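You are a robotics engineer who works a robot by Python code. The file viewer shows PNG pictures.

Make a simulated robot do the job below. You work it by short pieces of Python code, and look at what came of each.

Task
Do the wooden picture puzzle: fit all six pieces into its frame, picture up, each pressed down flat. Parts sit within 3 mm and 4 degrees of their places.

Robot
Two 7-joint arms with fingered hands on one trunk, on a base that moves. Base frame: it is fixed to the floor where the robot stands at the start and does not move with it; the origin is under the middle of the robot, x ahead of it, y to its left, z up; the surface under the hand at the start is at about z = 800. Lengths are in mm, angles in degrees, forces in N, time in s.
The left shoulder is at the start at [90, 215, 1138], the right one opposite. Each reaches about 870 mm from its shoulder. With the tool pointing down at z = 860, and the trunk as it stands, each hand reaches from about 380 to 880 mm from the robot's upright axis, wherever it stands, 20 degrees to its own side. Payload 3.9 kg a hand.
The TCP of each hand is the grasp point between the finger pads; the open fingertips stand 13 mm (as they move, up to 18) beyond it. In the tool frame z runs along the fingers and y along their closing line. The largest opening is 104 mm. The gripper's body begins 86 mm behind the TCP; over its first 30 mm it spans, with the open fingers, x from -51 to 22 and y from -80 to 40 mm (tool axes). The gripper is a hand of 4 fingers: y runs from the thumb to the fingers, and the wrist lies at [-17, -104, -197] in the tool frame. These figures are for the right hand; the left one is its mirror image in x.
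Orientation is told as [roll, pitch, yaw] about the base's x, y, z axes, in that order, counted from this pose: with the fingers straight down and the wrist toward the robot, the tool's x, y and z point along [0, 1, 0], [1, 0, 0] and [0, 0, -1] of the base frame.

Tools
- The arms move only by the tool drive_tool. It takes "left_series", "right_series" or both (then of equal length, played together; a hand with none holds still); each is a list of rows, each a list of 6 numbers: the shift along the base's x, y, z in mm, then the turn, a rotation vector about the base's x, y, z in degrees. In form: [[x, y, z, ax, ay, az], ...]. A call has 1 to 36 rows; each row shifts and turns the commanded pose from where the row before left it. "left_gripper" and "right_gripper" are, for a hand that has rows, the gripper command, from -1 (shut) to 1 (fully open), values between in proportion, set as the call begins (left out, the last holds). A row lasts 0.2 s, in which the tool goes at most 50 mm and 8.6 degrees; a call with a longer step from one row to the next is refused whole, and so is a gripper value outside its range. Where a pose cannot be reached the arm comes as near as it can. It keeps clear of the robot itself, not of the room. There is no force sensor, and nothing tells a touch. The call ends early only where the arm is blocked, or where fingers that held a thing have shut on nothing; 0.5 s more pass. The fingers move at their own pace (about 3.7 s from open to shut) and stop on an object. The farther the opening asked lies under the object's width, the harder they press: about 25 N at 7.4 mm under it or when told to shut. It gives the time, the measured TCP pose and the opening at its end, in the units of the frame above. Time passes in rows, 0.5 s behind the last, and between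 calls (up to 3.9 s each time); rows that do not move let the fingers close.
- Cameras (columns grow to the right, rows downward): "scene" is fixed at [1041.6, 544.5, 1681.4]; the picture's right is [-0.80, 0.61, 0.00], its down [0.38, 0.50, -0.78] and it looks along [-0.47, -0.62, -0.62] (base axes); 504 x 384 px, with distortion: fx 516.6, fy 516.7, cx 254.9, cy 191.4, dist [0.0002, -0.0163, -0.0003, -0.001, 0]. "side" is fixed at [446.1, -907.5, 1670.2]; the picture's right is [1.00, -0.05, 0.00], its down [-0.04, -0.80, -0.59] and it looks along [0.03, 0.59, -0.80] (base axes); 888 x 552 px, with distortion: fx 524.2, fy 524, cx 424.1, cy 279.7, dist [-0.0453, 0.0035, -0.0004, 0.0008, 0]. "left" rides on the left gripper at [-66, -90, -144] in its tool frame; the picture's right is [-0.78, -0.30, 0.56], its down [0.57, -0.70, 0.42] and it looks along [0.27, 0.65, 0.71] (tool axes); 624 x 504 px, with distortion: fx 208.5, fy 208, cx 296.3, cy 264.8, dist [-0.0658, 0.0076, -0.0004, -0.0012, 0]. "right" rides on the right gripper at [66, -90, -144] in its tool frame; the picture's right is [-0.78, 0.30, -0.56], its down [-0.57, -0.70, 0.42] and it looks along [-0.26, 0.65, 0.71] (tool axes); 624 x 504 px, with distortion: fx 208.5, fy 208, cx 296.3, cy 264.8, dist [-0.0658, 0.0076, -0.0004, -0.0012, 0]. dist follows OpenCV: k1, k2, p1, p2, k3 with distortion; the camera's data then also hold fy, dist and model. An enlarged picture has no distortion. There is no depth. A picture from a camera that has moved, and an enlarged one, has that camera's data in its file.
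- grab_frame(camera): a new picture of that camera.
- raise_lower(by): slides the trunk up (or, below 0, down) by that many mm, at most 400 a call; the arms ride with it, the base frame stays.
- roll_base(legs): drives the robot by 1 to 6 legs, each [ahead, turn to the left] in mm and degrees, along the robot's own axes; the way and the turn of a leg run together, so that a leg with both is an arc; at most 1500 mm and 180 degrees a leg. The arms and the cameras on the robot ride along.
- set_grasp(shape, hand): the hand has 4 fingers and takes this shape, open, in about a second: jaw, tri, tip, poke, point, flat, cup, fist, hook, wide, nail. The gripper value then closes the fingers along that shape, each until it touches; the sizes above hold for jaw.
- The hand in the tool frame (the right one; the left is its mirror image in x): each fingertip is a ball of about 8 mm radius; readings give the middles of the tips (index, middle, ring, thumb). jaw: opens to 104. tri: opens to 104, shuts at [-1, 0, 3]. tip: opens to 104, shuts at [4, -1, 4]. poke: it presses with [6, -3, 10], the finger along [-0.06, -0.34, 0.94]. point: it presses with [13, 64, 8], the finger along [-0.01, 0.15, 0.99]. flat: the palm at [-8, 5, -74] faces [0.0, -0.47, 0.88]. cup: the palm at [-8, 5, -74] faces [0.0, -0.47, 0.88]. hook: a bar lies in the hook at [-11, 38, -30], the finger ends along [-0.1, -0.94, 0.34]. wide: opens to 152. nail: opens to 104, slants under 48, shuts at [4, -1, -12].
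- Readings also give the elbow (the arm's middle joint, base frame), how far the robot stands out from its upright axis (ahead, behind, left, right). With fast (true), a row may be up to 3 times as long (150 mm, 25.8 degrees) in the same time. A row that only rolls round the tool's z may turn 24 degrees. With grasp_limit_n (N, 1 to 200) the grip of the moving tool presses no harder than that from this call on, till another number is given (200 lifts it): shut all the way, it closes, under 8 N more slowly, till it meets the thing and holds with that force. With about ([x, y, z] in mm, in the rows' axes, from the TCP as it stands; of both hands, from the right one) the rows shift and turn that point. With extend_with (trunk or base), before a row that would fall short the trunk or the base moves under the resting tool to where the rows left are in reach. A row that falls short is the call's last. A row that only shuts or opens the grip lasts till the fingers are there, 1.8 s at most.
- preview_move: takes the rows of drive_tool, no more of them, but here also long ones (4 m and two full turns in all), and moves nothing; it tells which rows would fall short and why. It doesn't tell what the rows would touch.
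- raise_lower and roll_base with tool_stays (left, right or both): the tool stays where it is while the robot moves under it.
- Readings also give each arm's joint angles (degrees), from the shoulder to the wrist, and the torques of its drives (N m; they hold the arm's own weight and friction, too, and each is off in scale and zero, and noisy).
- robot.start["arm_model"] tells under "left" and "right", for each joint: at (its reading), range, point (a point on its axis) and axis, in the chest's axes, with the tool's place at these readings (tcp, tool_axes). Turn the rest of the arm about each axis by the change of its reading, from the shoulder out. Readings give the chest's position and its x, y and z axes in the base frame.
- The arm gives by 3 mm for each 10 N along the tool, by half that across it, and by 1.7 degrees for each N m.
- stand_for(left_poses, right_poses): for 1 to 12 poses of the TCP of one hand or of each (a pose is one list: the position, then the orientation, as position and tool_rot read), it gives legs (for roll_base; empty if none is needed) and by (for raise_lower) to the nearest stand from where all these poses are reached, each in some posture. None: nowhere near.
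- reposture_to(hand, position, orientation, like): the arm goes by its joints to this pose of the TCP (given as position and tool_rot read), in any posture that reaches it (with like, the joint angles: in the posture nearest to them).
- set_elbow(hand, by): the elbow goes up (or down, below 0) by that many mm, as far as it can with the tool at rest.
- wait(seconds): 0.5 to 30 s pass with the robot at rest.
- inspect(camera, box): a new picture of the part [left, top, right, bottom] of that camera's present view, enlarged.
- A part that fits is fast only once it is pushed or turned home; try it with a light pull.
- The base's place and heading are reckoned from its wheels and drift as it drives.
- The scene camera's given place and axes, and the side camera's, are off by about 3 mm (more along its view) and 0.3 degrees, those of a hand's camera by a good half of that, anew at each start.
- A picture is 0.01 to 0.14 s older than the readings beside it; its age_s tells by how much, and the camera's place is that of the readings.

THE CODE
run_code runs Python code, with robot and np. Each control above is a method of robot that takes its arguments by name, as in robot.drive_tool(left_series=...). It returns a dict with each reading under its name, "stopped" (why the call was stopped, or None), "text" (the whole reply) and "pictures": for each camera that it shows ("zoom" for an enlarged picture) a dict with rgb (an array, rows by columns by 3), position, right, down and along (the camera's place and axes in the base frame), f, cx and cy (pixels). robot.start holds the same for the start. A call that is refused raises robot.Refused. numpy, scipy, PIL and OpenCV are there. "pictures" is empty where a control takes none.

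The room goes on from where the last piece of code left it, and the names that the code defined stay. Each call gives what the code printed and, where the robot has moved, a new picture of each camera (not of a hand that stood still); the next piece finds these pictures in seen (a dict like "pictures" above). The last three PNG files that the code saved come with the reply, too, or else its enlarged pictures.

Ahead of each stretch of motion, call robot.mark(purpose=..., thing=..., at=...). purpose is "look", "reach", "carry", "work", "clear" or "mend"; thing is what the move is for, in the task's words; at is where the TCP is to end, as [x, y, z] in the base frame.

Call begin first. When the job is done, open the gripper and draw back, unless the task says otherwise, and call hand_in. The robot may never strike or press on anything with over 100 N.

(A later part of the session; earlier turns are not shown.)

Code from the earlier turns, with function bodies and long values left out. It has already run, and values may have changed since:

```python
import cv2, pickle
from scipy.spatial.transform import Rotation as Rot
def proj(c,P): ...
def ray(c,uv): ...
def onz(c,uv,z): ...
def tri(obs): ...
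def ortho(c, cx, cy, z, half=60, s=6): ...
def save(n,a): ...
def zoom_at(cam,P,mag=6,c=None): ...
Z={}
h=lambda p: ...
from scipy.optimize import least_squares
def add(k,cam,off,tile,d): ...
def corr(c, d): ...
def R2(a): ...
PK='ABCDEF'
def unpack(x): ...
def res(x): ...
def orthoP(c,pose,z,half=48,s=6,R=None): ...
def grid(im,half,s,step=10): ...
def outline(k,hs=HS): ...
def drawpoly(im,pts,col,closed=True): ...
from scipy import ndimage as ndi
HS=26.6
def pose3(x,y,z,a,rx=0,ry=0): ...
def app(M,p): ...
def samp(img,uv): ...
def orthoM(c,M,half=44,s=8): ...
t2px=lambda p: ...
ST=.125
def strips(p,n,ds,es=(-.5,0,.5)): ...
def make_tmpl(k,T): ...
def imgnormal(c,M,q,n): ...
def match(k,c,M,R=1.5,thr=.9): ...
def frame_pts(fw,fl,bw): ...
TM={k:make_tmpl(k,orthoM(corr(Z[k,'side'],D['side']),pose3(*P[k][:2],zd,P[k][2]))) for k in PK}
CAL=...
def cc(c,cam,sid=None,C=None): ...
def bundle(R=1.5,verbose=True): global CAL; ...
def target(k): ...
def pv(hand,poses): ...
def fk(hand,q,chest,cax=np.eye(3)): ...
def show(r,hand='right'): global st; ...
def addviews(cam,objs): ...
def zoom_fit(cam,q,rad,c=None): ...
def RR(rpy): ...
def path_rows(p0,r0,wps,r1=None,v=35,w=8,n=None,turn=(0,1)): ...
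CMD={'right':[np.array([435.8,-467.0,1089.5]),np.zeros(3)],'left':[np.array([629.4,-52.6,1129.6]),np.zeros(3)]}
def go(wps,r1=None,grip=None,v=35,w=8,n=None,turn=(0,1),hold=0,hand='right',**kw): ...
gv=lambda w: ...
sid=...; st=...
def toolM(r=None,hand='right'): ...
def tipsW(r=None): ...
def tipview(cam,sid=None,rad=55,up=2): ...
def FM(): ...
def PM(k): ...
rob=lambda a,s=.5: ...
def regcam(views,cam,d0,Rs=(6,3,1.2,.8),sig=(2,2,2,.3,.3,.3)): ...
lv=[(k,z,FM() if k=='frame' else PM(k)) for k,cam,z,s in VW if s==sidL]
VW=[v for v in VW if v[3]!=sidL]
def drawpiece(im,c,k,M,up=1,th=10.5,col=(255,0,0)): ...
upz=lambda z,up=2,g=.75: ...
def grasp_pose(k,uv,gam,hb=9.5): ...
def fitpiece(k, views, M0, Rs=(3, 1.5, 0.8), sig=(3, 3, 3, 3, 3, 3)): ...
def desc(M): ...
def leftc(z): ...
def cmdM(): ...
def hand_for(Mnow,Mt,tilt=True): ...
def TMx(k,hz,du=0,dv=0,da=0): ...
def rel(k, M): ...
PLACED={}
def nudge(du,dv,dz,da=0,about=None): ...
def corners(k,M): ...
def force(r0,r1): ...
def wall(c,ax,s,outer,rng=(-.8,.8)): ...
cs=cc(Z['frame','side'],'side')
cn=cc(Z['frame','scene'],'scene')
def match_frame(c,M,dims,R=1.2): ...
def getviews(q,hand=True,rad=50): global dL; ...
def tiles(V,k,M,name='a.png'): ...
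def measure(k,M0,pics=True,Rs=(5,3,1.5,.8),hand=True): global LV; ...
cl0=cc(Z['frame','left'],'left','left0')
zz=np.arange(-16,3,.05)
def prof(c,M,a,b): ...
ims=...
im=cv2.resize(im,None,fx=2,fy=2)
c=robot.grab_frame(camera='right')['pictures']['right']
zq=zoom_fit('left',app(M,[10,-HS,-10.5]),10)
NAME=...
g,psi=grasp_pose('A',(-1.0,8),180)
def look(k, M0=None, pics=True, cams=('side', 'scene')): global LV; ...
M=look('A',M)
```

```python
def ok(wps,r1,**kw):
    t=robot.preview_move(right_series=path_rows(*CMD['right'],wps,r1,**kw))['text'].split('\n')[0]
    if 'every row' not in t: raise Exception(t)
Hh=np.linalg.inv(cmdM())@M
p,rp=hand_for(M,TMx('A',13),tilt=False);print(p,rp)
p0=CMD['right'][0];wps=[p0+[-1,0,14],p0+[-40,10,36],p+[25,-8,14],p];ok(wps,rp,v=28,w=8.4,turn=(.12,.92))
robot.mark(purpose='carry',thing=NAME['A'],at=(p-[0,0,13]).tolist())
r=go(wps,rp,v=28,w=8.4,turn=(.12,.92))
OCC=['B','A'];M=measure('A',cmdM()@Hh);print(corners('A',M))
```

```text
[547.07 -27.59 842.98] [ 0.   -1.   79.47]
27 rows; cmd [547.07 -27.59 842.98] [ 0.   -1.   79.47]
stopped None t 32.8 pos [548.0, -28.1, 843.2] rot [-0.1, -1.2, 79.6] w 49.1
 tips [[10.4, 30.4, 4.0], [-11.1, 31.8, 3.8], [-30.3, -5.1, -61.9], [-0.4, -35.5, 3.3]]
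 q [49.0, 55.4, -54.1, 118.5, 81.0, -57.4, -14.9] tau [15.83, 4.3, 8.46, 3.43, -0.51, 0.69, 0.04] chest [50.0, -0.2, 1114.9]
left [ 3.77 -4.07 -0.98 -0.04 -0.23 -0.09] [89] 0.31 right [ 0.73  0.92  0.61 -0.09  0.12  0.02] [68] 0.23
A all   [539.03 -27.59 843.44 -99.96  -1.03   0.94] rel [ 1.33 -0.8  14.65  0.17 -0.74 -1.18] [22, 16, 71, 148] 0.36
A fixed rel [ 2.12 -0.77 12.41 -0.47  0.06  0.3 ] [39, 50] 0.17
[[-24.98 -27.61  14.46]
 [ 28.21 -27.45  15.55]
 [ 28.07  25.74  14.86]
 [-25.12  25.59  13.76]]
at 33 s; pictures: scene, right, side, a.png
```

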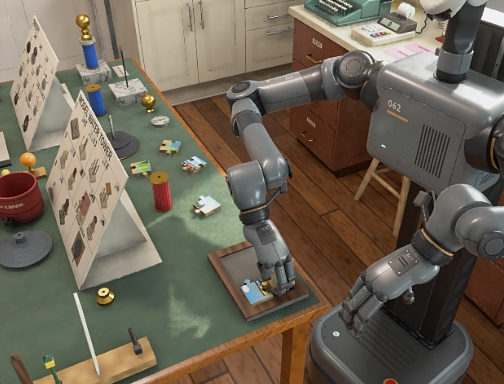

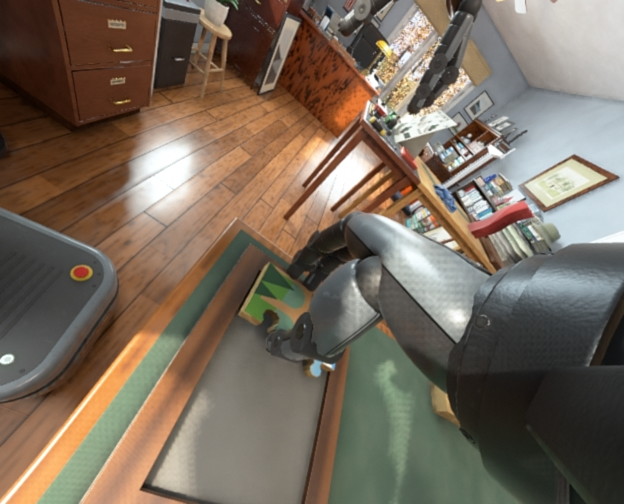

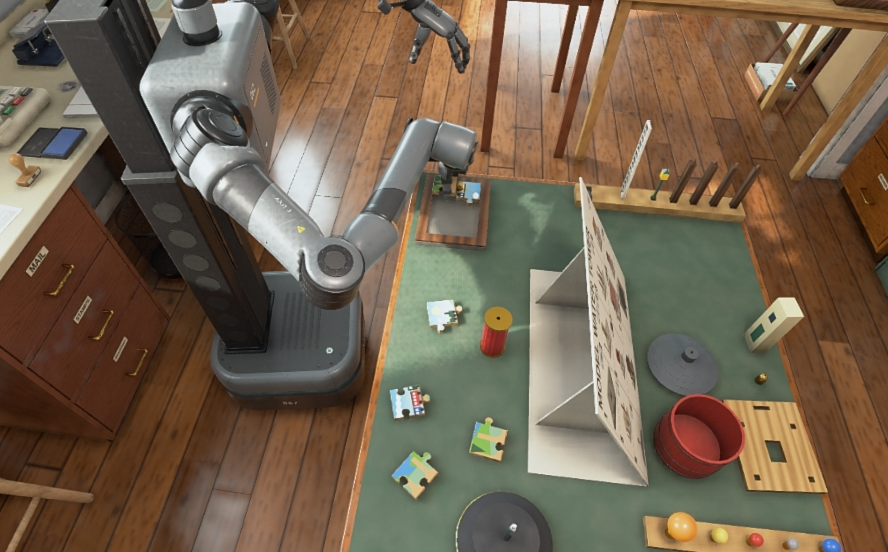

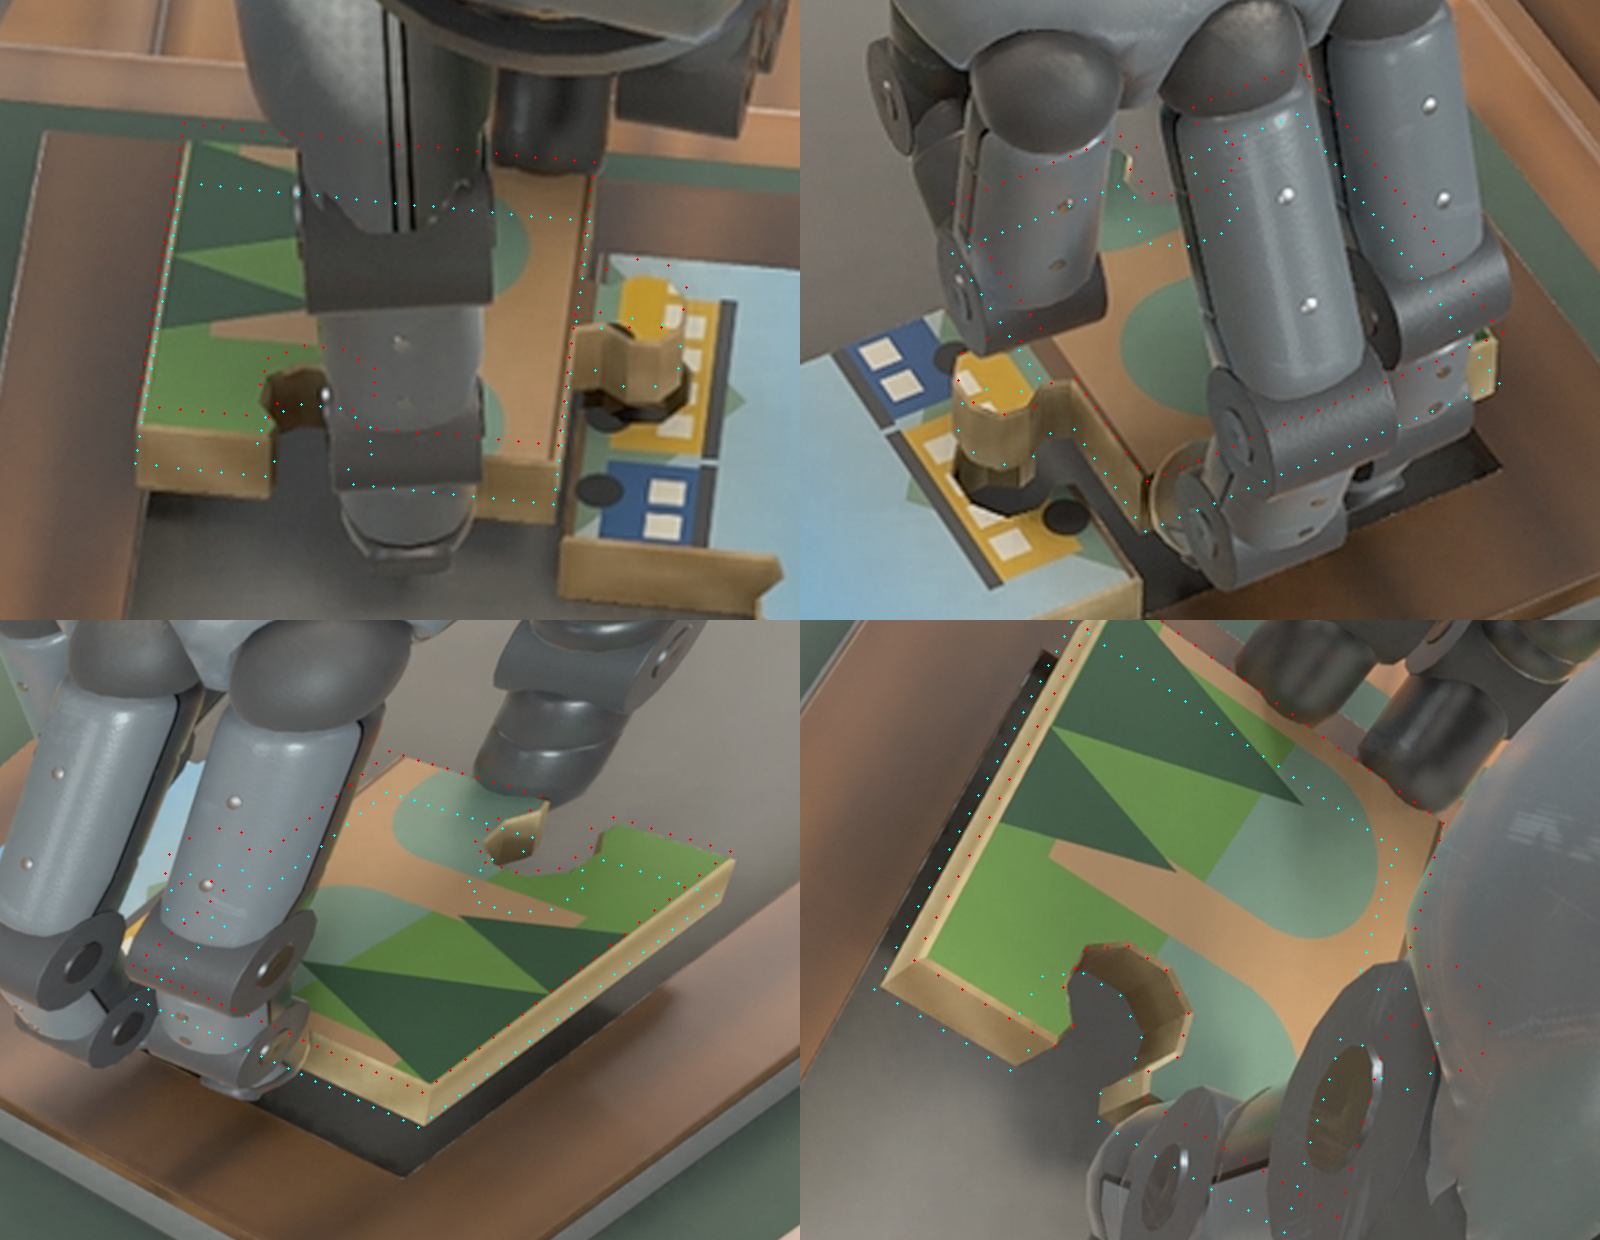

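```python
for k in PK:
    o=outline(k,HS);pp=[];nn=[]
    for a,b in zip(o,np.roll(o,-1,0)):
        l=np.linalg.norm(b-a)
        if l<10: continue
        t=(b-a)/l;n=np.array([t[1],-t[0]])
        for s_ in np.arange(2,l-1.5,1.6): pp.append(a+t*s_-.5*n);nn.append(n)
    pp=np.array(pp);nn=np.array(nn);I=samp(TM[k]['T'],t2px(strips(pp,nn,np.array([-2.2,-1.6,-1.1,-.6]))));col=I.mean((1,2))
    keep=(I.std((1,2)).max(1)<7)&~((col[:,0]>col[:,1]*1.02)&(col[:,1]>col[:,2]*1.1))
    TM[k].update(bp=pp[keep],bn=nn[keep],bc=col[keep])
def match_b(k,c,M,R=.8):
    t=TM[k];K=int(R/ST);ds=np.arange(-K-10,K+6)*ST
    I=np.nan_to_num(samp(c['rgb'],proj(c,app(M,strips(t['bp'],t['bn'],ds)))).mean(2))
    g=np.linalg.norm(ndi.gaussian_filter1d(I,1.0,axis=1,order=1),axis=-1);ins=I[:,:5].mean(1)+1e-6
    ch=lambda a:a/a.sum(1,keepdims=True)
    good=np.linalg.norm(ch(ins)-ch(t['bc']),axis=1)<.06;d=np.full(len(g),np.nan)
    for i in np.where(good)[0]:
        th=max(3,.45*g[i,8:].max())
        for j in range(10,len(ds)-5):
            if g[i,j]>th and g[i,j]>=g[i,j-1] and g[i,j]>g[i,j+1]:
                d[i]=ds[j]+ST*.5*(g[i,j-1]-g[i,j+1])/(g[i,j-1]-2*g[i,j]+g[i,j+1]);break
    m=~np.isnan(d);uv,ni=imgnormal(c,M,t['bp']+t['bn']*np.nan_to_num(d)[:,None],t['bn'])
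    return t['bp'][m],uv[m],ni[m]
PRI={'left':(np.array([1,-2.4,-2,-.02,-.11,-.15]),np.array([1.5,1.5,1.5,.12,.12,.12])),'right':(np.array([1,1,.5,0,.02,-.05]),np.array([.7,.7,.7,.1,.1,.1])),
     'side':(np.zeros(6),np.array([.03,.03,.03,.002,.002,.002])),'scene':(np.zeros(6),np.array([.03,.03,.03,.002,.002,.002]))}
def snap(q,hand=True):
    pics={}
    for cam in ['side','scene','left']+['right']*hand:
        c=robot.grab_frame(camera=cam)['pictures'][cam];fix=leftc if cam=='left' else (lambda z:z)
        z=zoom_fit(cam,q,50,c)
        if z is None: continue
        pics[cam]=[fix(z)]
        if cam in('left','right'):
            for p in ([(0,50),(0,-50)] if cam=='left' else [(-60,60),(-60,-50),(60,60),(60,-50)]):
                z=zoom_fit(cam,app(FM(),p),75 if cam=='left' else 55,c)
                if z is not None: pics[cam].append(fix(z))
    return pics
def joint(k,pics,M0,Rs=(3,2,1.2,.8,.6),sig=(2,2,2,3,3,2),quiet=False):
    cs_=list(pics);x=np.concatenate([np.zeros(6)]+[PRI[c][0] for c in cs_])
    def mk(x):
        M=M0.copy();M[:3,:3]=Rot.from_rotvec(np.radians(x[3:6])).as_matrix()@M0[:3,:3];M[:3,3]=M0[:3,3]+x[:3];return M
    cam_=lambda i,z,x:corr(z,CAL['D'][cs_[i]]+x[6+6*i:12+6*i])
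    for R in Rs:
        obs=[]
        for i,cam in enumerate(cs_):
            for j,z in enumerate(pics[cam]):
                c=cam_(i,z,x)
                if j==0:
                    p,uv,ni=match(k,c,mk(x),R,.93);obs.append((i,z,'p',p*CAL['sc'],uv,ni,1))
                    if R<=1.2: obs.append((i,z,'b')+match_b(k,c,mk(x),R)+(.6,))
                if cam in('left','right'):
                    if j>0:
                        ii,uv,ni=match_frame(c,FM(),CAL['dims'],min(R,2));obs.append((i,z,'f',app(FM(),frame_pts(*CAL['dims'])[0][ii]),uv,ni,.7))
                    if j==0 or cam=='left':
                        for k2,M2 in PLACED.items():
                            if k2!=k:
                                p,uv,ni=match(k2,c,M2,min(R,2),.95)
                                if len(p)>25: obs.append((i,z,'o',app(M2,p*CAL['sc']),uv,ni,.5))
        obs=[o for o in obs if len(o[3])]
        def rs(x):
            M=mk(x);return [((proj(cam_(i,z,x),app(M,p) if t in 'pb' else p)-uv)*ni).sum(1) for i,z,t,p,uv,ni,w in obs]
        f=lambda x:np.concatenate([rob(a,max(.35,R*.6))*o[6] for a,o in zip(rs(x),obs)]+[x[:6]/np.array(sig)]+[(x[6+6*i:12+6*i]-PRI[c][0])/PRI[c][1]*max(1,R) for i,c in enumerate(cs_)])
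        so=least_squares(f,x,x_scale='jac',max_nfev=30);x=so.x
    M=mk(x)
    if not quiet:
        print(' '.join(f"{cs_[o[0]]}/{o[2]}:{(abs(a)<1).sum()}/{len(a)}:{np.median(abs(a)):.2f}" for a,o in zip(rs(x),obs)))
        print({c:x[6+6*i:12+6*i] for i,c in enumerate(cs_) if c in('left','right')})
    print(k,'rel',rel(k,M),'sd',np.sqrt(np.diag(np.linalg.inv(so.jac.T@so.jac)))[:6])
    return M,{c:cam_(i,pics[c][0],x) for i,c in enumerate(cs_)}
def measure(k,M0,pics=True,hand=True,**kw):
    global LV,LP
    LP=snap(M0[:3,3],hand);M,LV=joint(k,LP,M0,**kw)
    if pics: tiles(LV,k,M)
    print('corners',corners(k,M).round(1).tolist());print('tips',app(np.linalg.inv(TMx(k,-10.5)),tipsW())[[0,1,3]].round(1).tolist())
    return M
M=measure('A',TMx('A',12.6,2,-.8))
```

```text
side/p:88/88:0.10 side/b:11/16:0.78 scene/p:42/42:0.19 left/p:124/124:0.11 left/b:20/20:0.47 left/f:37/38:0.36 left/f:56/56:0.20 right/p:141/141:0.12 right/b:9/18:0.85 right/f:20/23:0.68 right/f:41/41:0.20 right/f:13/13:0.20 right/f:53/54:0.15
{'left': array([ 0.7 , -2.77, -1.86, -0.06, -0.12, -0.14]), 'right': array([-0.18,  1.95, -1.8 , -0.1 ,  0.04, -0.04])}
A rel [ 2.15 -0.74 12.33 -0.25  0.15  0.2 ] sd [0.05 0.07 0.07 0.13 0.14 0.09]
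corners [[-24.6, -27.2, 12.4], [28.6, -27.4, 12.2], [28.8, 25.8, 12.3], [-24.4, 26.0, 12.5]]
tips [[-30.3, -2.1, 21.5], [-31.6, 19.4, 21.8], [35.7, 8.4, 20.9]]
at 33 s; pictures: a.png
```

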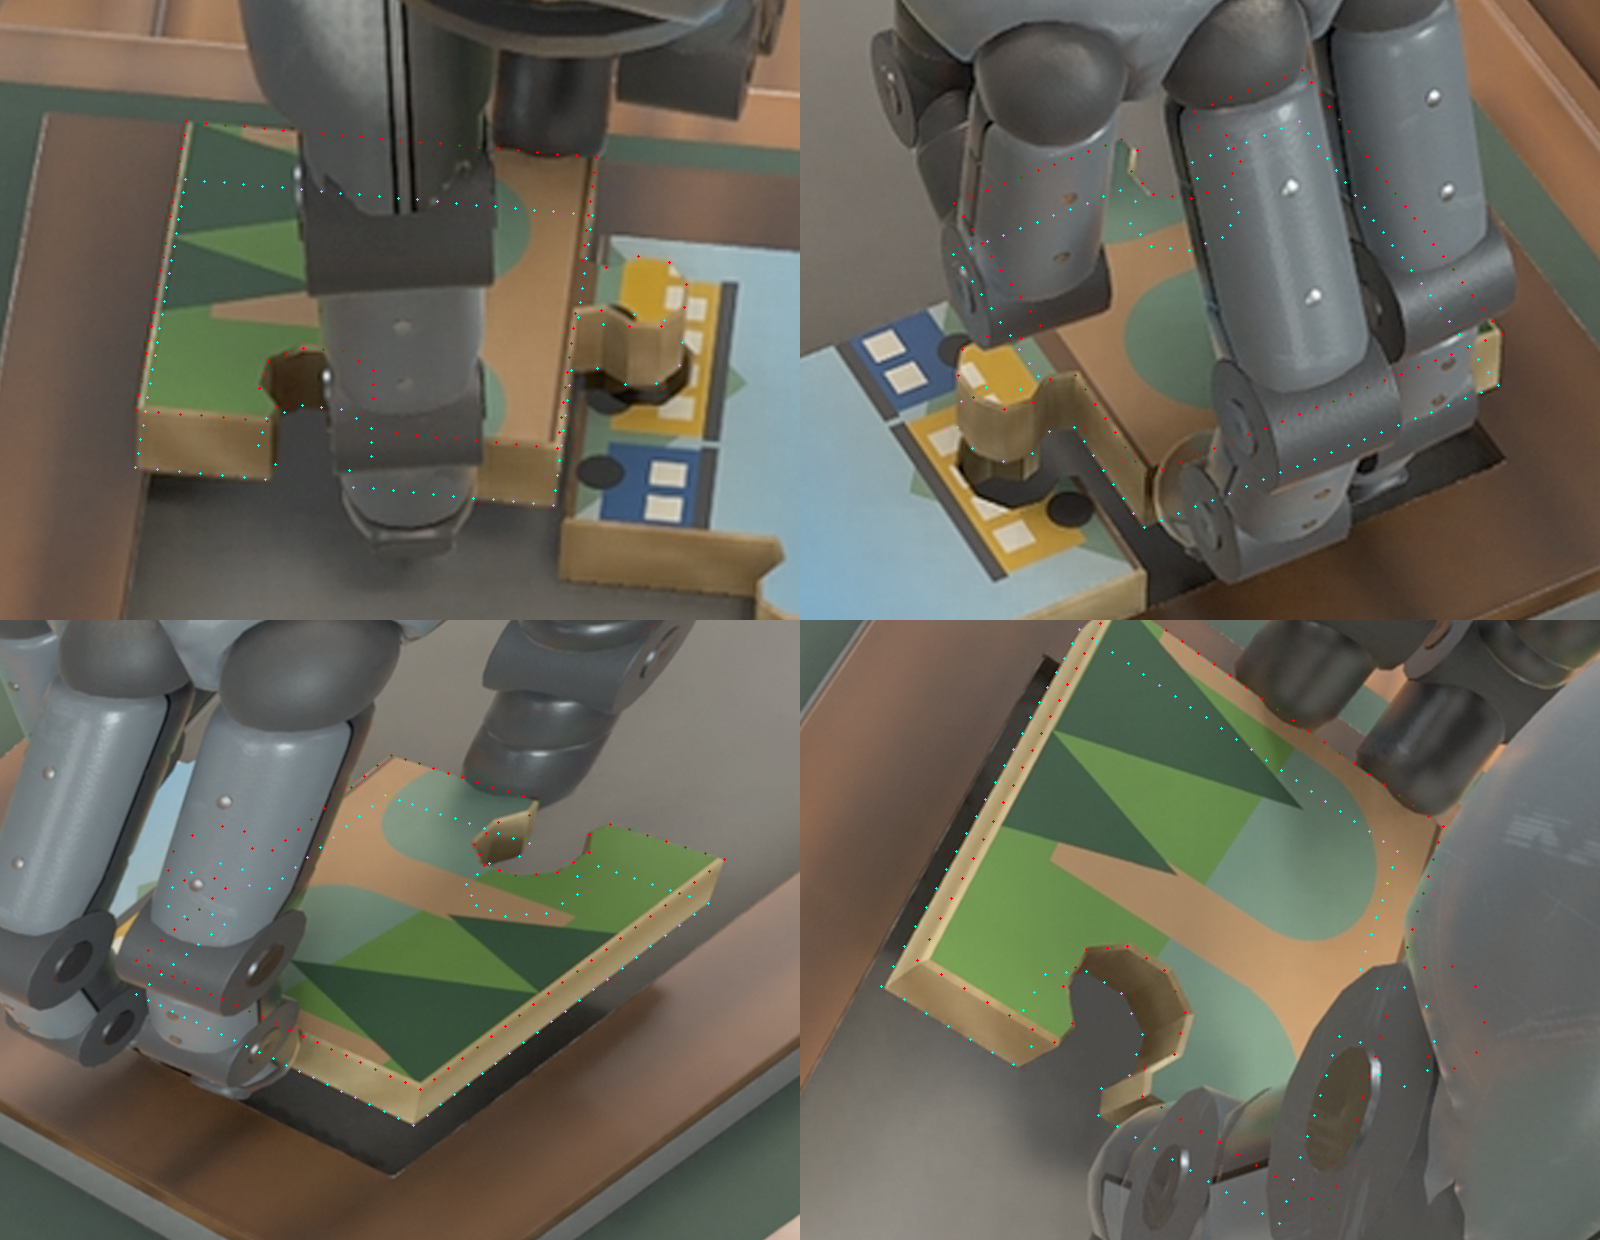

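```python
PRI['right']=(np.array([.5,1.3,-.3,0,.02,-.05]),np.array([1.5,1.5,1.5,.12,.12,.12]))
def align(k,M,u,v,hz,a=0,n=2,**kw):
    e=rel(k,M);c=corners(k,M).mean(0);Hh=np.linalg.inv(cmdM())@M
    p,rp=nudge(u-c[0],v-c[1],hz-c[2],a-e[3],M[:3,3])
    go([p],rp,n=n);return measure(k,cmdM()@Hh,Rs=(2,1.2,.8,.6),**kw)
M=align('A',M,-.15,-.2,9.0,.1,pics=False);save('a.png',np.zeros((8,8,3)))
```

```text
2 rows; cmd [547.97 -25.4  839.65] [ 0.   -1.   79.81]
stopped None t 33.8 pos [548.5, -26.1, 838.9] rot [0.0, -1.1, 80.0] w 49.1
 tips [[10.4, 30.4, 4.0], [-11.1, 31.8, 3.8], [-30.3, -5.1, -61.9], [-0.4, -35.5, 3.3]]
 q [49.0, 54.8, -54.4, 118.0, 80.9, -57.3, -15.4] tau [16.44, 4.35, 8.46, 3.61, -0.37, 0.57, -0.03] chest [50.0, -0.2, 1114.9]
side/p:90/90:0.11 side/b:11/16:0.80 scene/p:43/43:0.18 scene/b:3/3:0.96 left/p:124/124:0.11 left/b:17/21:0.90 left/f:36/37:0.35 left/f:56/56:0.19 right/p:141/142:0.11 right/b:9/18:0.70 right/f:15/15:0.62 right/f:35/35:0.22 right/f:14/14:0.10 right/f:50/50:0.13
{'left': array([ 0.78, -2.71, -1.82, -0.05, -0.12, -0.15]), 'right': array([-0.44,  1.81, -1.14, -0.01,  0.06, -0.04])}
A rel [-0.07 -1.11  8.84  0.16  0.07  0.26] sd [0.05 0.07 0.07 0.13 0.14 0.09]
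corners [[-26.6, -27.8, 8.9], [26.6, -27.6, 8.7], [26.4, 25.6, 8.8], [-26.8, 25.4, 9.0]]
tips [[-32.3, -2.2, 17.2], [-33.7, 19.3, 17.4], [33.6, 8.7, 16.6]]
at 34 s; pictures: scene, right, side, a.png
```

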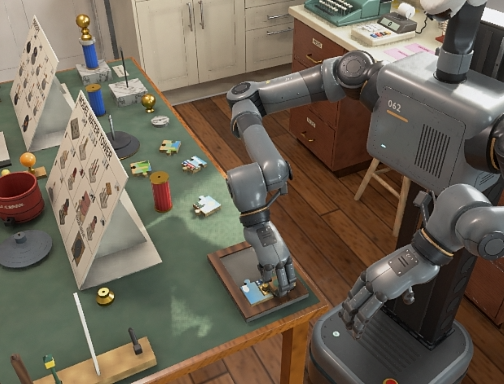

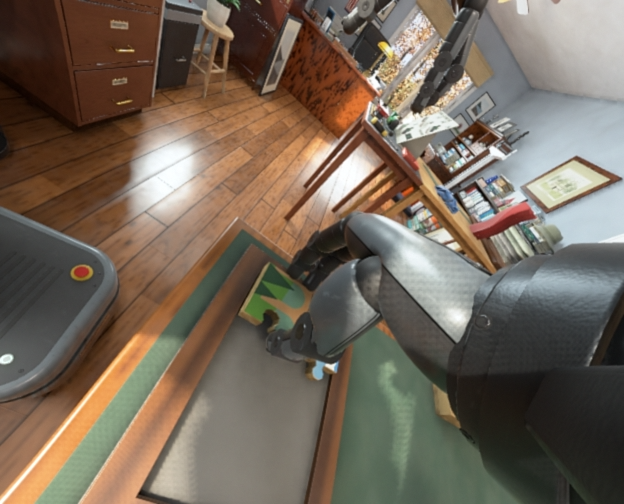

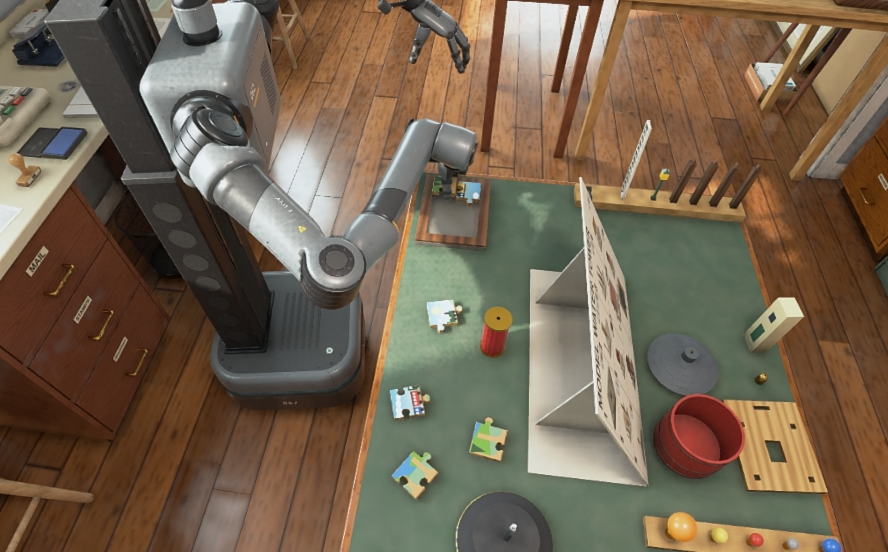

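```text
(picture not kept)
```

```python
def insert(k,M,u,v,hz,a=0,first=1.0,**kw):
    e=rel(k,M);c=corners(k,M).mean(0);Hh=np.linalg.inv(cmdM())@M;r0=st
    p1,rp=nudge(u-c[0],v-c[1],-first,a-e[3],M[:3,3]);p2,_=nudge(u-c[0],v-c[1],hz-c[2],a-e[3],M[:3,3])
    rows=path_rows(*CMD['right'],[p1],rp,n=1)+path_rows(p1,rp,[p2],v=3)
    r=robot.drive_tool(right_series=rows);CMD['right']=[p2,rp];show(r);print('force',force(r0,r))
    return measure(k,cmdM()@Hh,Rs=(2,1.2,.8,.6),**kw)
M=insert('A',M,-.15,-.15,0.0,.1)
```

```text
stopped None t 35.1 pos [549.4, -25.9, 830.0] rot [0.0, -1.1, 80.0] w 49.1
 tips [[10.4, 30.4, 4.0], [-11.1, 31.8, 3.8], [-30.3, -5.1, -61.9], [-0.4, -35.5, 3.3]]
 q [48.4, 54.4, -54.9, 117.3, 80.3, -56.7, -16.0] tau [16.33, 4.4, 8.31, 3.22, -0.54, 0.64, -0.05] chest [49.9, -0.2, 1114.9]
force [ 1.11  0.44 -1.07]
side/p:90/90:0.10 side/b:14/16:0.82 scene/p:41/41:0.23 scene/b:3/3:0.40 left/p:124/124:0.11 left/b:19/21:0.81 left/o:29/30:0.24 left/f:35/38:0.27 left/o:31/31:0.33 left/f:56/57:0.19 right/p:144/144:0.12 right/b:9/18:0.73 right/f:15/15:0.39 right/f:49/49:0.25 right/f:14/14:0.14
{'left': array([ 0.72, -2.68, -1.59, -0.06, -0.09, -0.16]), 'right': array([-0.19,  1.88, -2.16, -0.01, -0.01, -0.11])}
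A rel [ 0.4  -0.51  0.48  0.21  0.08  0.25] sd [0.05 0.07 0.07 0.14 0.14 0.09]
corners [[-26.2, -27.2, 0.6], [27.0, -27.0, 0.3], [26.9, 26.2, 0.4], [-26.3, 26.0, 0.6]]
tips [[-32.6, -1.4, 8.3], [-34.1, 20.1, 8.5], [33.3, 9.6, 7.7]]
at 35 s; pictures: scene, right, side, a.png
```

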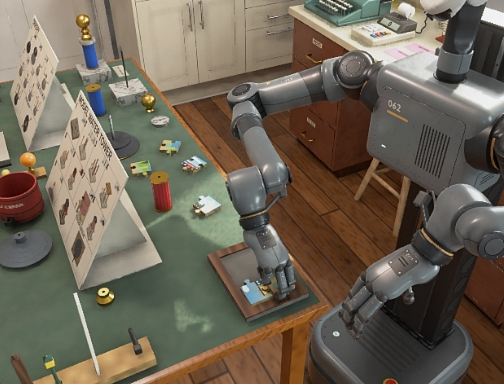

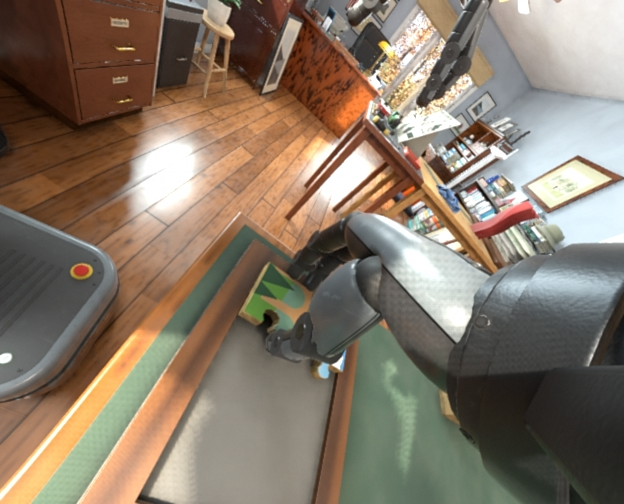

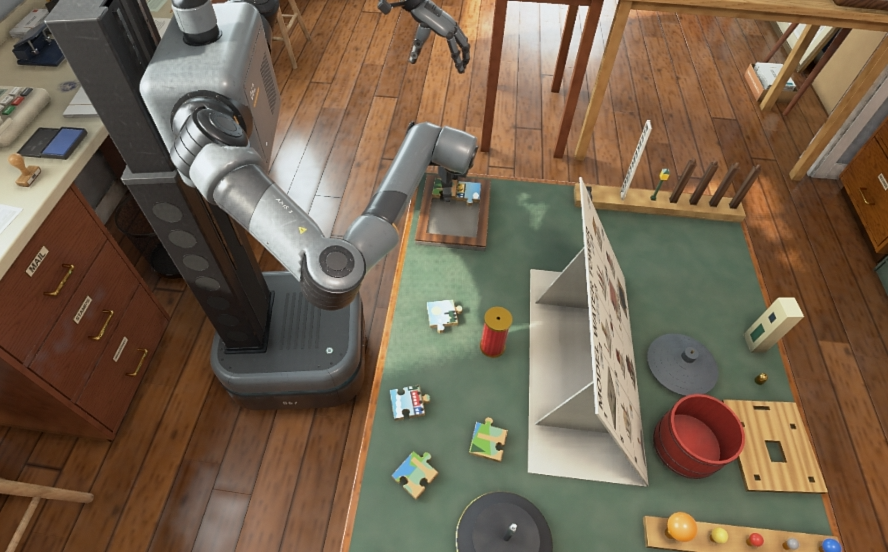

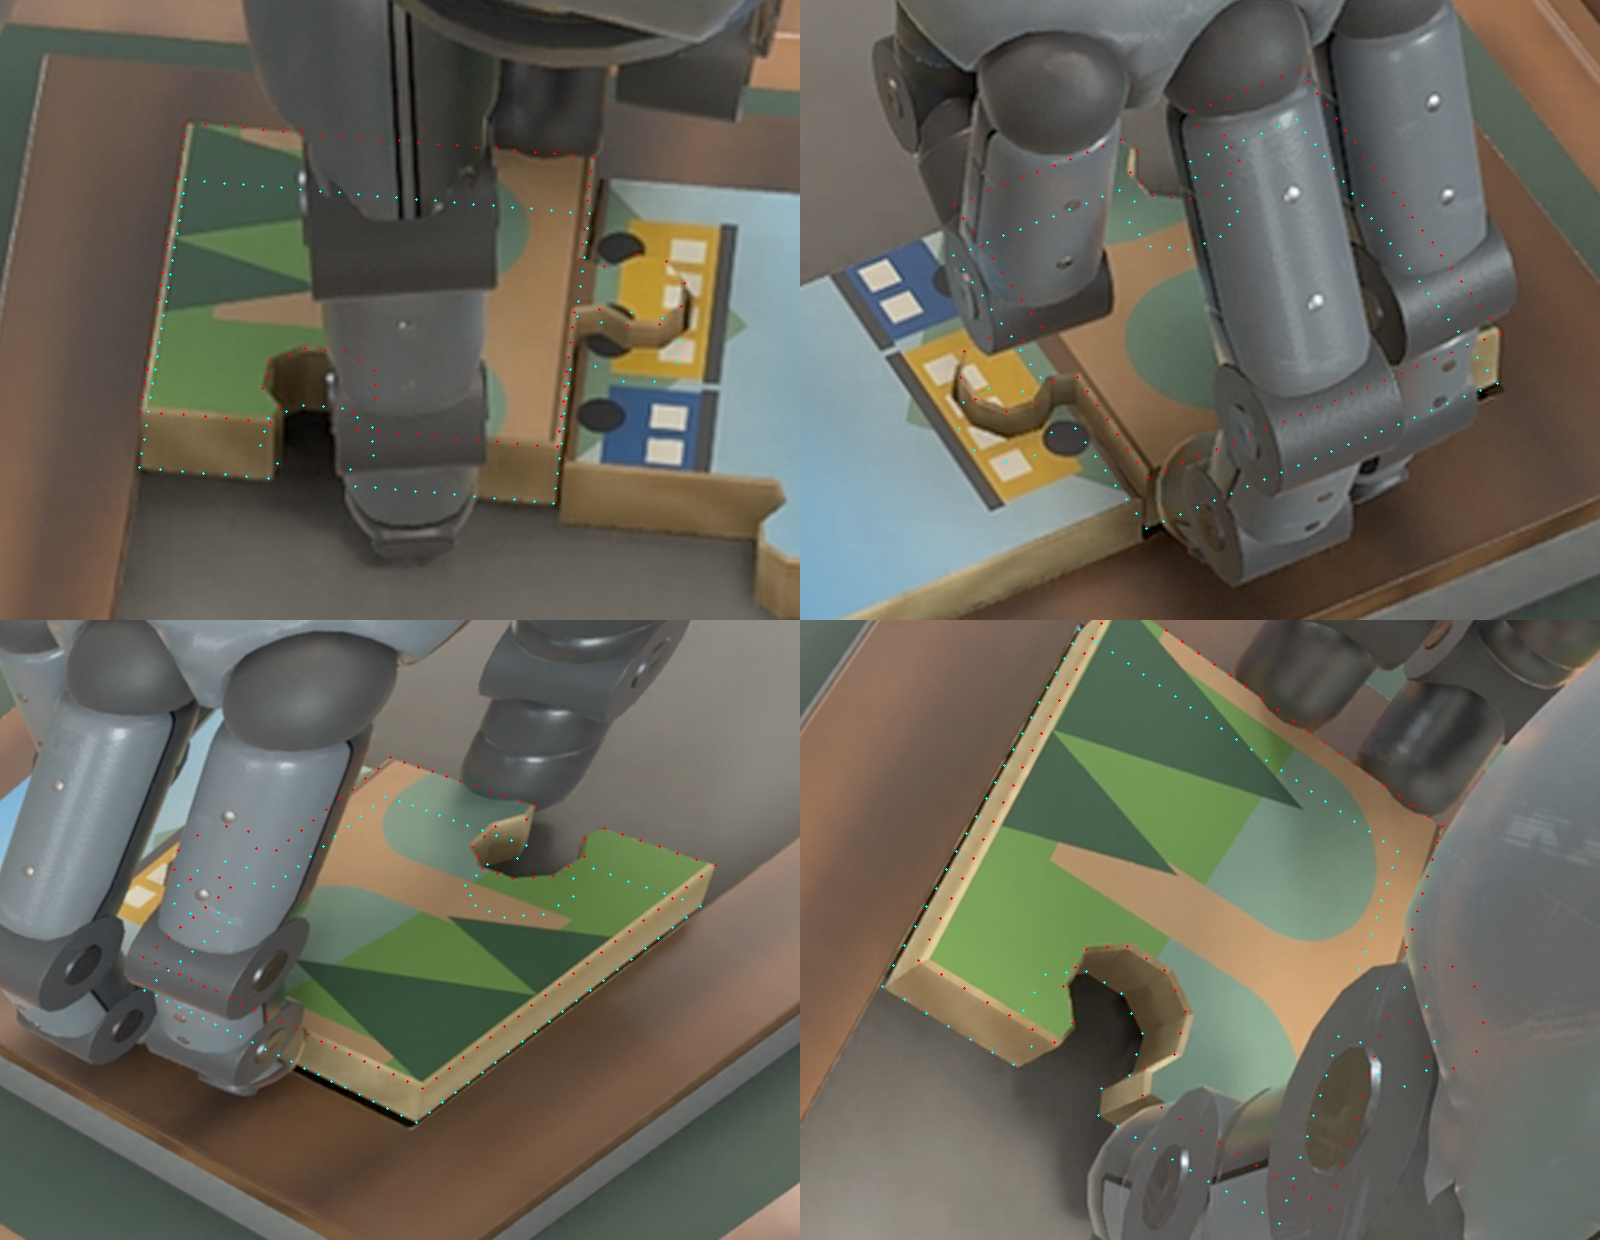

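```python
p,rp=nudge(-.4,.35,-1.5);r0=st
r=go([p],rp,n=1);print(force(r0,r))
M=measure('A',M,Rs=(2,1.2,.8,.6),pics=False)
r=go([p],rp,n=1,grip=gv(60))
M=measure('A',TMx('A',-3.3))
```

```text
1 rows; cmd [549.32 -25.21 829.31] [ 0.   -1.   79.76]
stopped None t 35.6 pos [548.4, -25.9, 829.8] rot [0.0, -1.1, 80.1] w 49.1
 tips [[10.4, 30.4, 4.0], [-10.6, 30.4, 3.5], [-30.3, -5.1, -61.9], [-0.4, -35.5, 3.3]]
 q [48.4, 54.3, -55.0, 117.2, 80.2, -56.6, -16.1] tau [15.32, 4.4, 7.88, 3.5, -0.56, 0.67, -0.04] chest [49.9, -0.2, 1114.9]
[ 0.2   0.65 -1.62]
side/p:91/91:0.11 side/b:14/16:0.78 scene/p:41/41:0.22 scene/b:3/4:0.47 left/p:124/124:0.11 left/b:20/20:0.77 left/o:32/32:0.35 left/f:35/37:0.28 left/o:31/31:0.31 left/f:57/57:0.20 right/p:142/142:0.11 right/b:8/18:1.34 right/f:14/14:0.36 right/f:40/40:0.32 right/f:14/14:0.09
{'left': array([ 0.73, -2.6 , -1.58, -0.06, -0.08, -0.17]), 'right': array([ 0.06,  0.75, -2.03,  0.  ,  0.  , -0.13])}
A rel [ 0.28 -0.17 -0.76  0.21  0.26  0.31] sd [0.05 0.07 0.07 0.14 0.14 0.09]
corners [[-26.3, -26.8, -0.7], [26.9, -26.6, -1.0], [26.7, 26.6, -0.8], [-26.5, 26.4, -0.5]]
tips [[-32.4, -2.4, 8.1], [-32.5, 18.6, 8.6], [33.4, 8.7, 7.5]]
1 rows; cmd [549.32 -25.21 829.31] [ 0.   -1.   79.76]
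stopped None t 36.9 pos [548.5, -26.0, 829.6] rot [0.0, -1.1, 80.0] w 61.0
 tips [[10.3, 36.7, 3.8], [-11.3, 38.8, 4.0], [-30.3, -5.1, -61.9], [0.1, -40.1, 3.2]]
 q [48.3, 54.3, -55.0, 117.2, 80.2, -56.6, -16.1] tau [16.16, 4.28, 7.84, 3.68, -0.42, 0.55, -0.05] chest [49.9, -0.3, 1114.9]
side/p:93/93:0.08 side/b:14/16:0.72 scene/p:45/45:0.17 left/p:131/131:0.11 left/b:20/24:0.82 left/o:24/27:0.73 left/f:33/35:0.30 left/o:24/26:0.79 left/f:56/57:0.19 right/p:144/144:0.13 right/b:10/19:0.24 right/f:16/16:0.46 right/f:42/42:0.21 right/f:14/14:0.10
{'left': array([ 1.01, -2.74, -1.53, -0.05, -0.1 , -0.16]), 'right': array([ 0.07,  0.8 , -2.13,  0.01,  0.  , -0.13])}
A rel [ 0.93  0.27 -3.25  0.05  0.1   0.02] sd [0.05 0.08 0.07 0.14 0.14 0.09]
corners [[-25.7, -26.3, -3.3], [27.5, -26.3, -3.3], [27.5, 26.9, -3.2], [-25.7, 26.9, -3.2]]
tips [[-38.6, -2.1, 8.2], [-40.8, 19.5, 8.1], [38.1, 8.2, 7.3]]
at 37 s; pictures: scene, right, side, a.png
```

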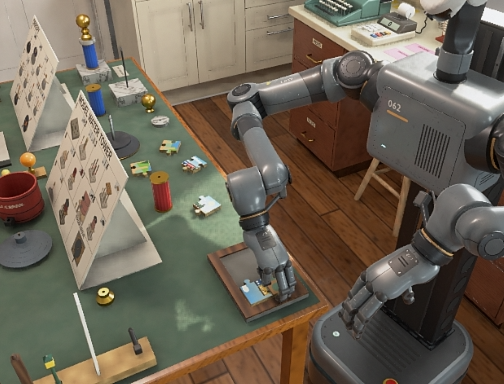

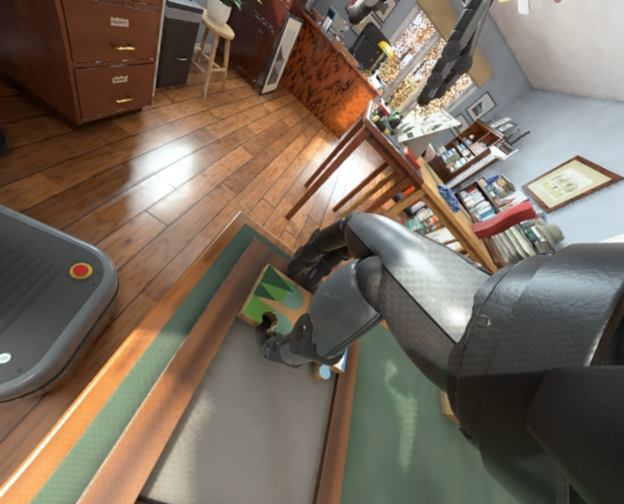

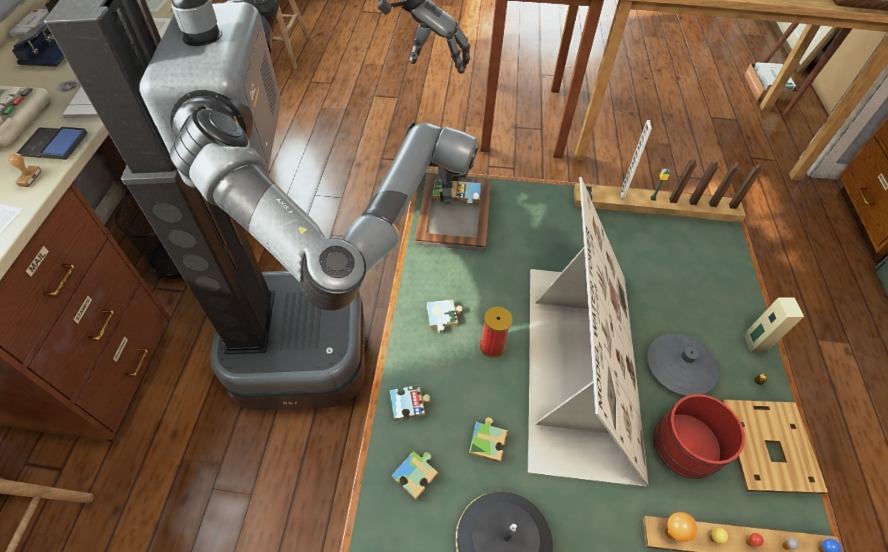

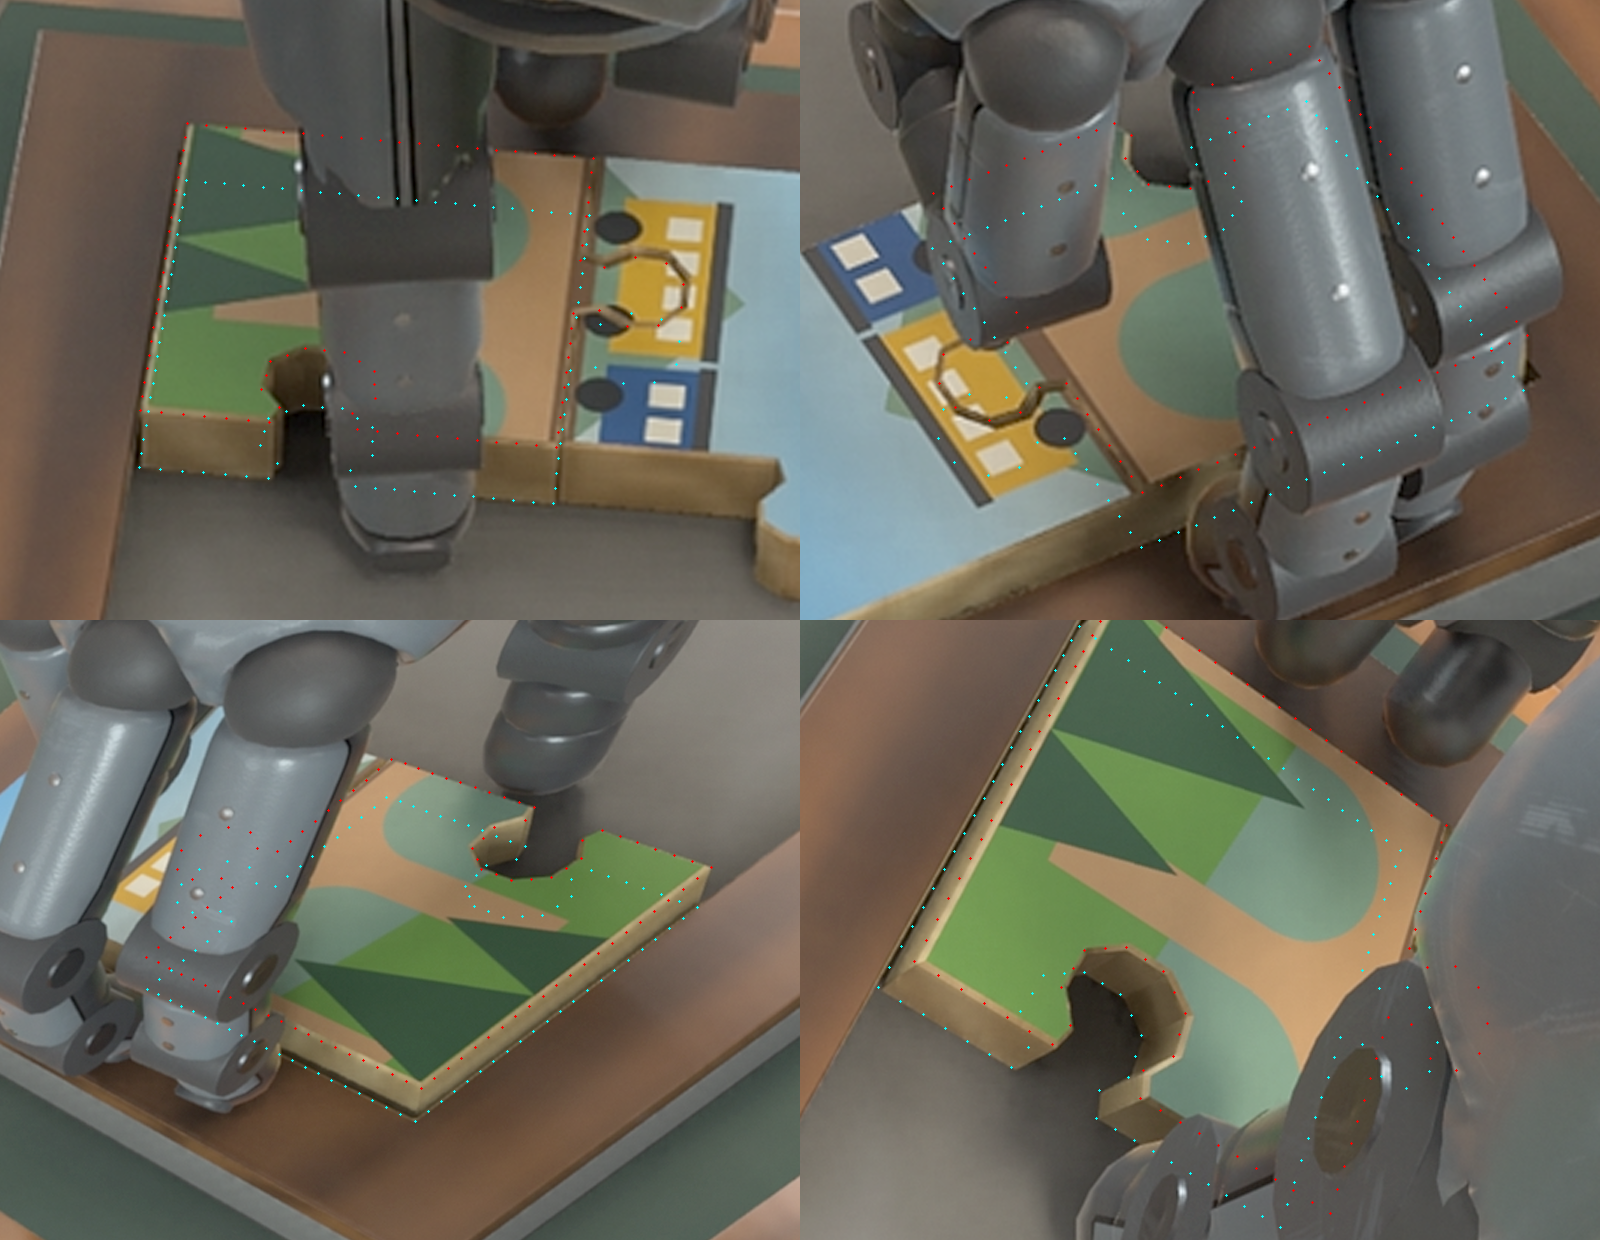

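```python
def press(k,M,uv,drag=(0,0),z=831.5):
    c0=app(M,[uv[0],uv[1],0]);d=np.r_[R2(CAL['F'][2]-90)@np.array(drag,float),0]
    robot.mark(purpose='work',thing=NAME[k],at=[c0[0],c0[1],837])
    p=CMD['right'][0].copy();p[2]=max(843,p[2]+4)
    go([p],n=2 if p[2]-CMD['right'][0][2]>7 else 1)
    r0=go([np.r_[c0[:2],841.5]],grip=gv(8),n=8,grasp_limit_n=200)
    r1=go([np.r_[c0[:2],838.3],np.r_[c0[:2],836.5]+d,np.r_[c0[:2],z]+d],n=5)
    print('force',force(r0,r1))
press('A',M,(-3,3),(-.9,-.2))
M=measure('A',M,Rs=(2,1.2,.8,.6))
```

```text
2 rows; cmd [549.32 -25.21 843.  ] [ 0.   -1.   79.76]
stopped None t 37.7 pos [550.4, -24.8, 842.2] rot [0.0, -1.1, 80.1] w 60.9
 tips [[10.3, 36.7, 3.8], [-10.8, 38.0, 3.9], [-29.6, -7.3, -55.4], [0.1, -38.6, 3.6]]
 q [49.3, 54.8, -54.0, 117.9, 81.3, -57.8, -15.5] tau [16.01, 4.59, 8.43, 3.58, -0.37, 0.64, -0.03] chest [50.0, -0.2, 1114.9]
8 rows; cmd [543.63 -24.95 841.5 ] [ 0.   -1.   79.76]
stopped None t 40.3 pos [544.2, -25.7, 841.2] rot [0.0, -1.1, 80.1] w 7.5
 tips [[8.2, 11.2, 4.1], [-10.9, 12.1, 3.9], [-29.9, -6.5, -53.2], [-0.2, -12.2, 3.1]]
 q [48.8, 55.2, -54.1, 118.9, 80.7, -57.5, -14.8] tau [15.63, 5.1, 8.19, 3.8, -0.51, 0.6, 0.01] chest [50.0, -0.2, 1114.9]
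5 rows; cmd [543.59 -24.03 831.5 ] [ 0.   -1.   79.76]
stopped None t 41.6 pos [543.1, -24.8, 837.1] rot [-0.3, -1.1, 80.1] w 7.8
 tips [[8.2, 11.2, 4.1], [-10.9, 12.1, 3.9], [-29.9, -6.5, -53.2], [-0.6, -12.0, 3.4]]
 q [48.6, 54.7, -54.6, 118.5, 79.9, -57.2, -14.9] tau [11.85, 3.98, 3.55, 2.37, -0.23, -0.02, -0.08] chest [48.5, -0.9, 1113.8]
force [  1.04   3.09 -11.69]
side/p:84/84:0.11 side/b:21/24:0.25 scene/p:38/38:0.29 left/p:83/83:0.10 left/b:16/16:0.80 left/f:34/35:0.20 left/f:54/55:0.20 right/p:71/73:0.12 right/b:15/24:0.74 right/o:57/78:0.56 right/f:16/26:0.77 right/f:43/43:0.36
{'left': array([ 1.19, -2.63, -2.66, -0.03, -0.12, -0.14]), 'right': array([-1.07,  2.7 , -0.88,  0.09, -0.03, -0.08])}
A rel [ 0.77  0.28 -3.26  0.01  0.03 -0.19] sd [0.06 0.07 0.08 0.17 0.17 0.12]
corners [[-25.8, -26.3, -3.4], [27.4, -26.3, -3.2], [27.4, 26.9, -3.2], [-25.8, 26.9, -3.3]]
tips [[-13.4, -5.5, 14.9], [-14.3, 13.6, 15.2], [9.8, 3.4, 15.2]]
at 42 s; pictures: scene, right, side, a.png
```

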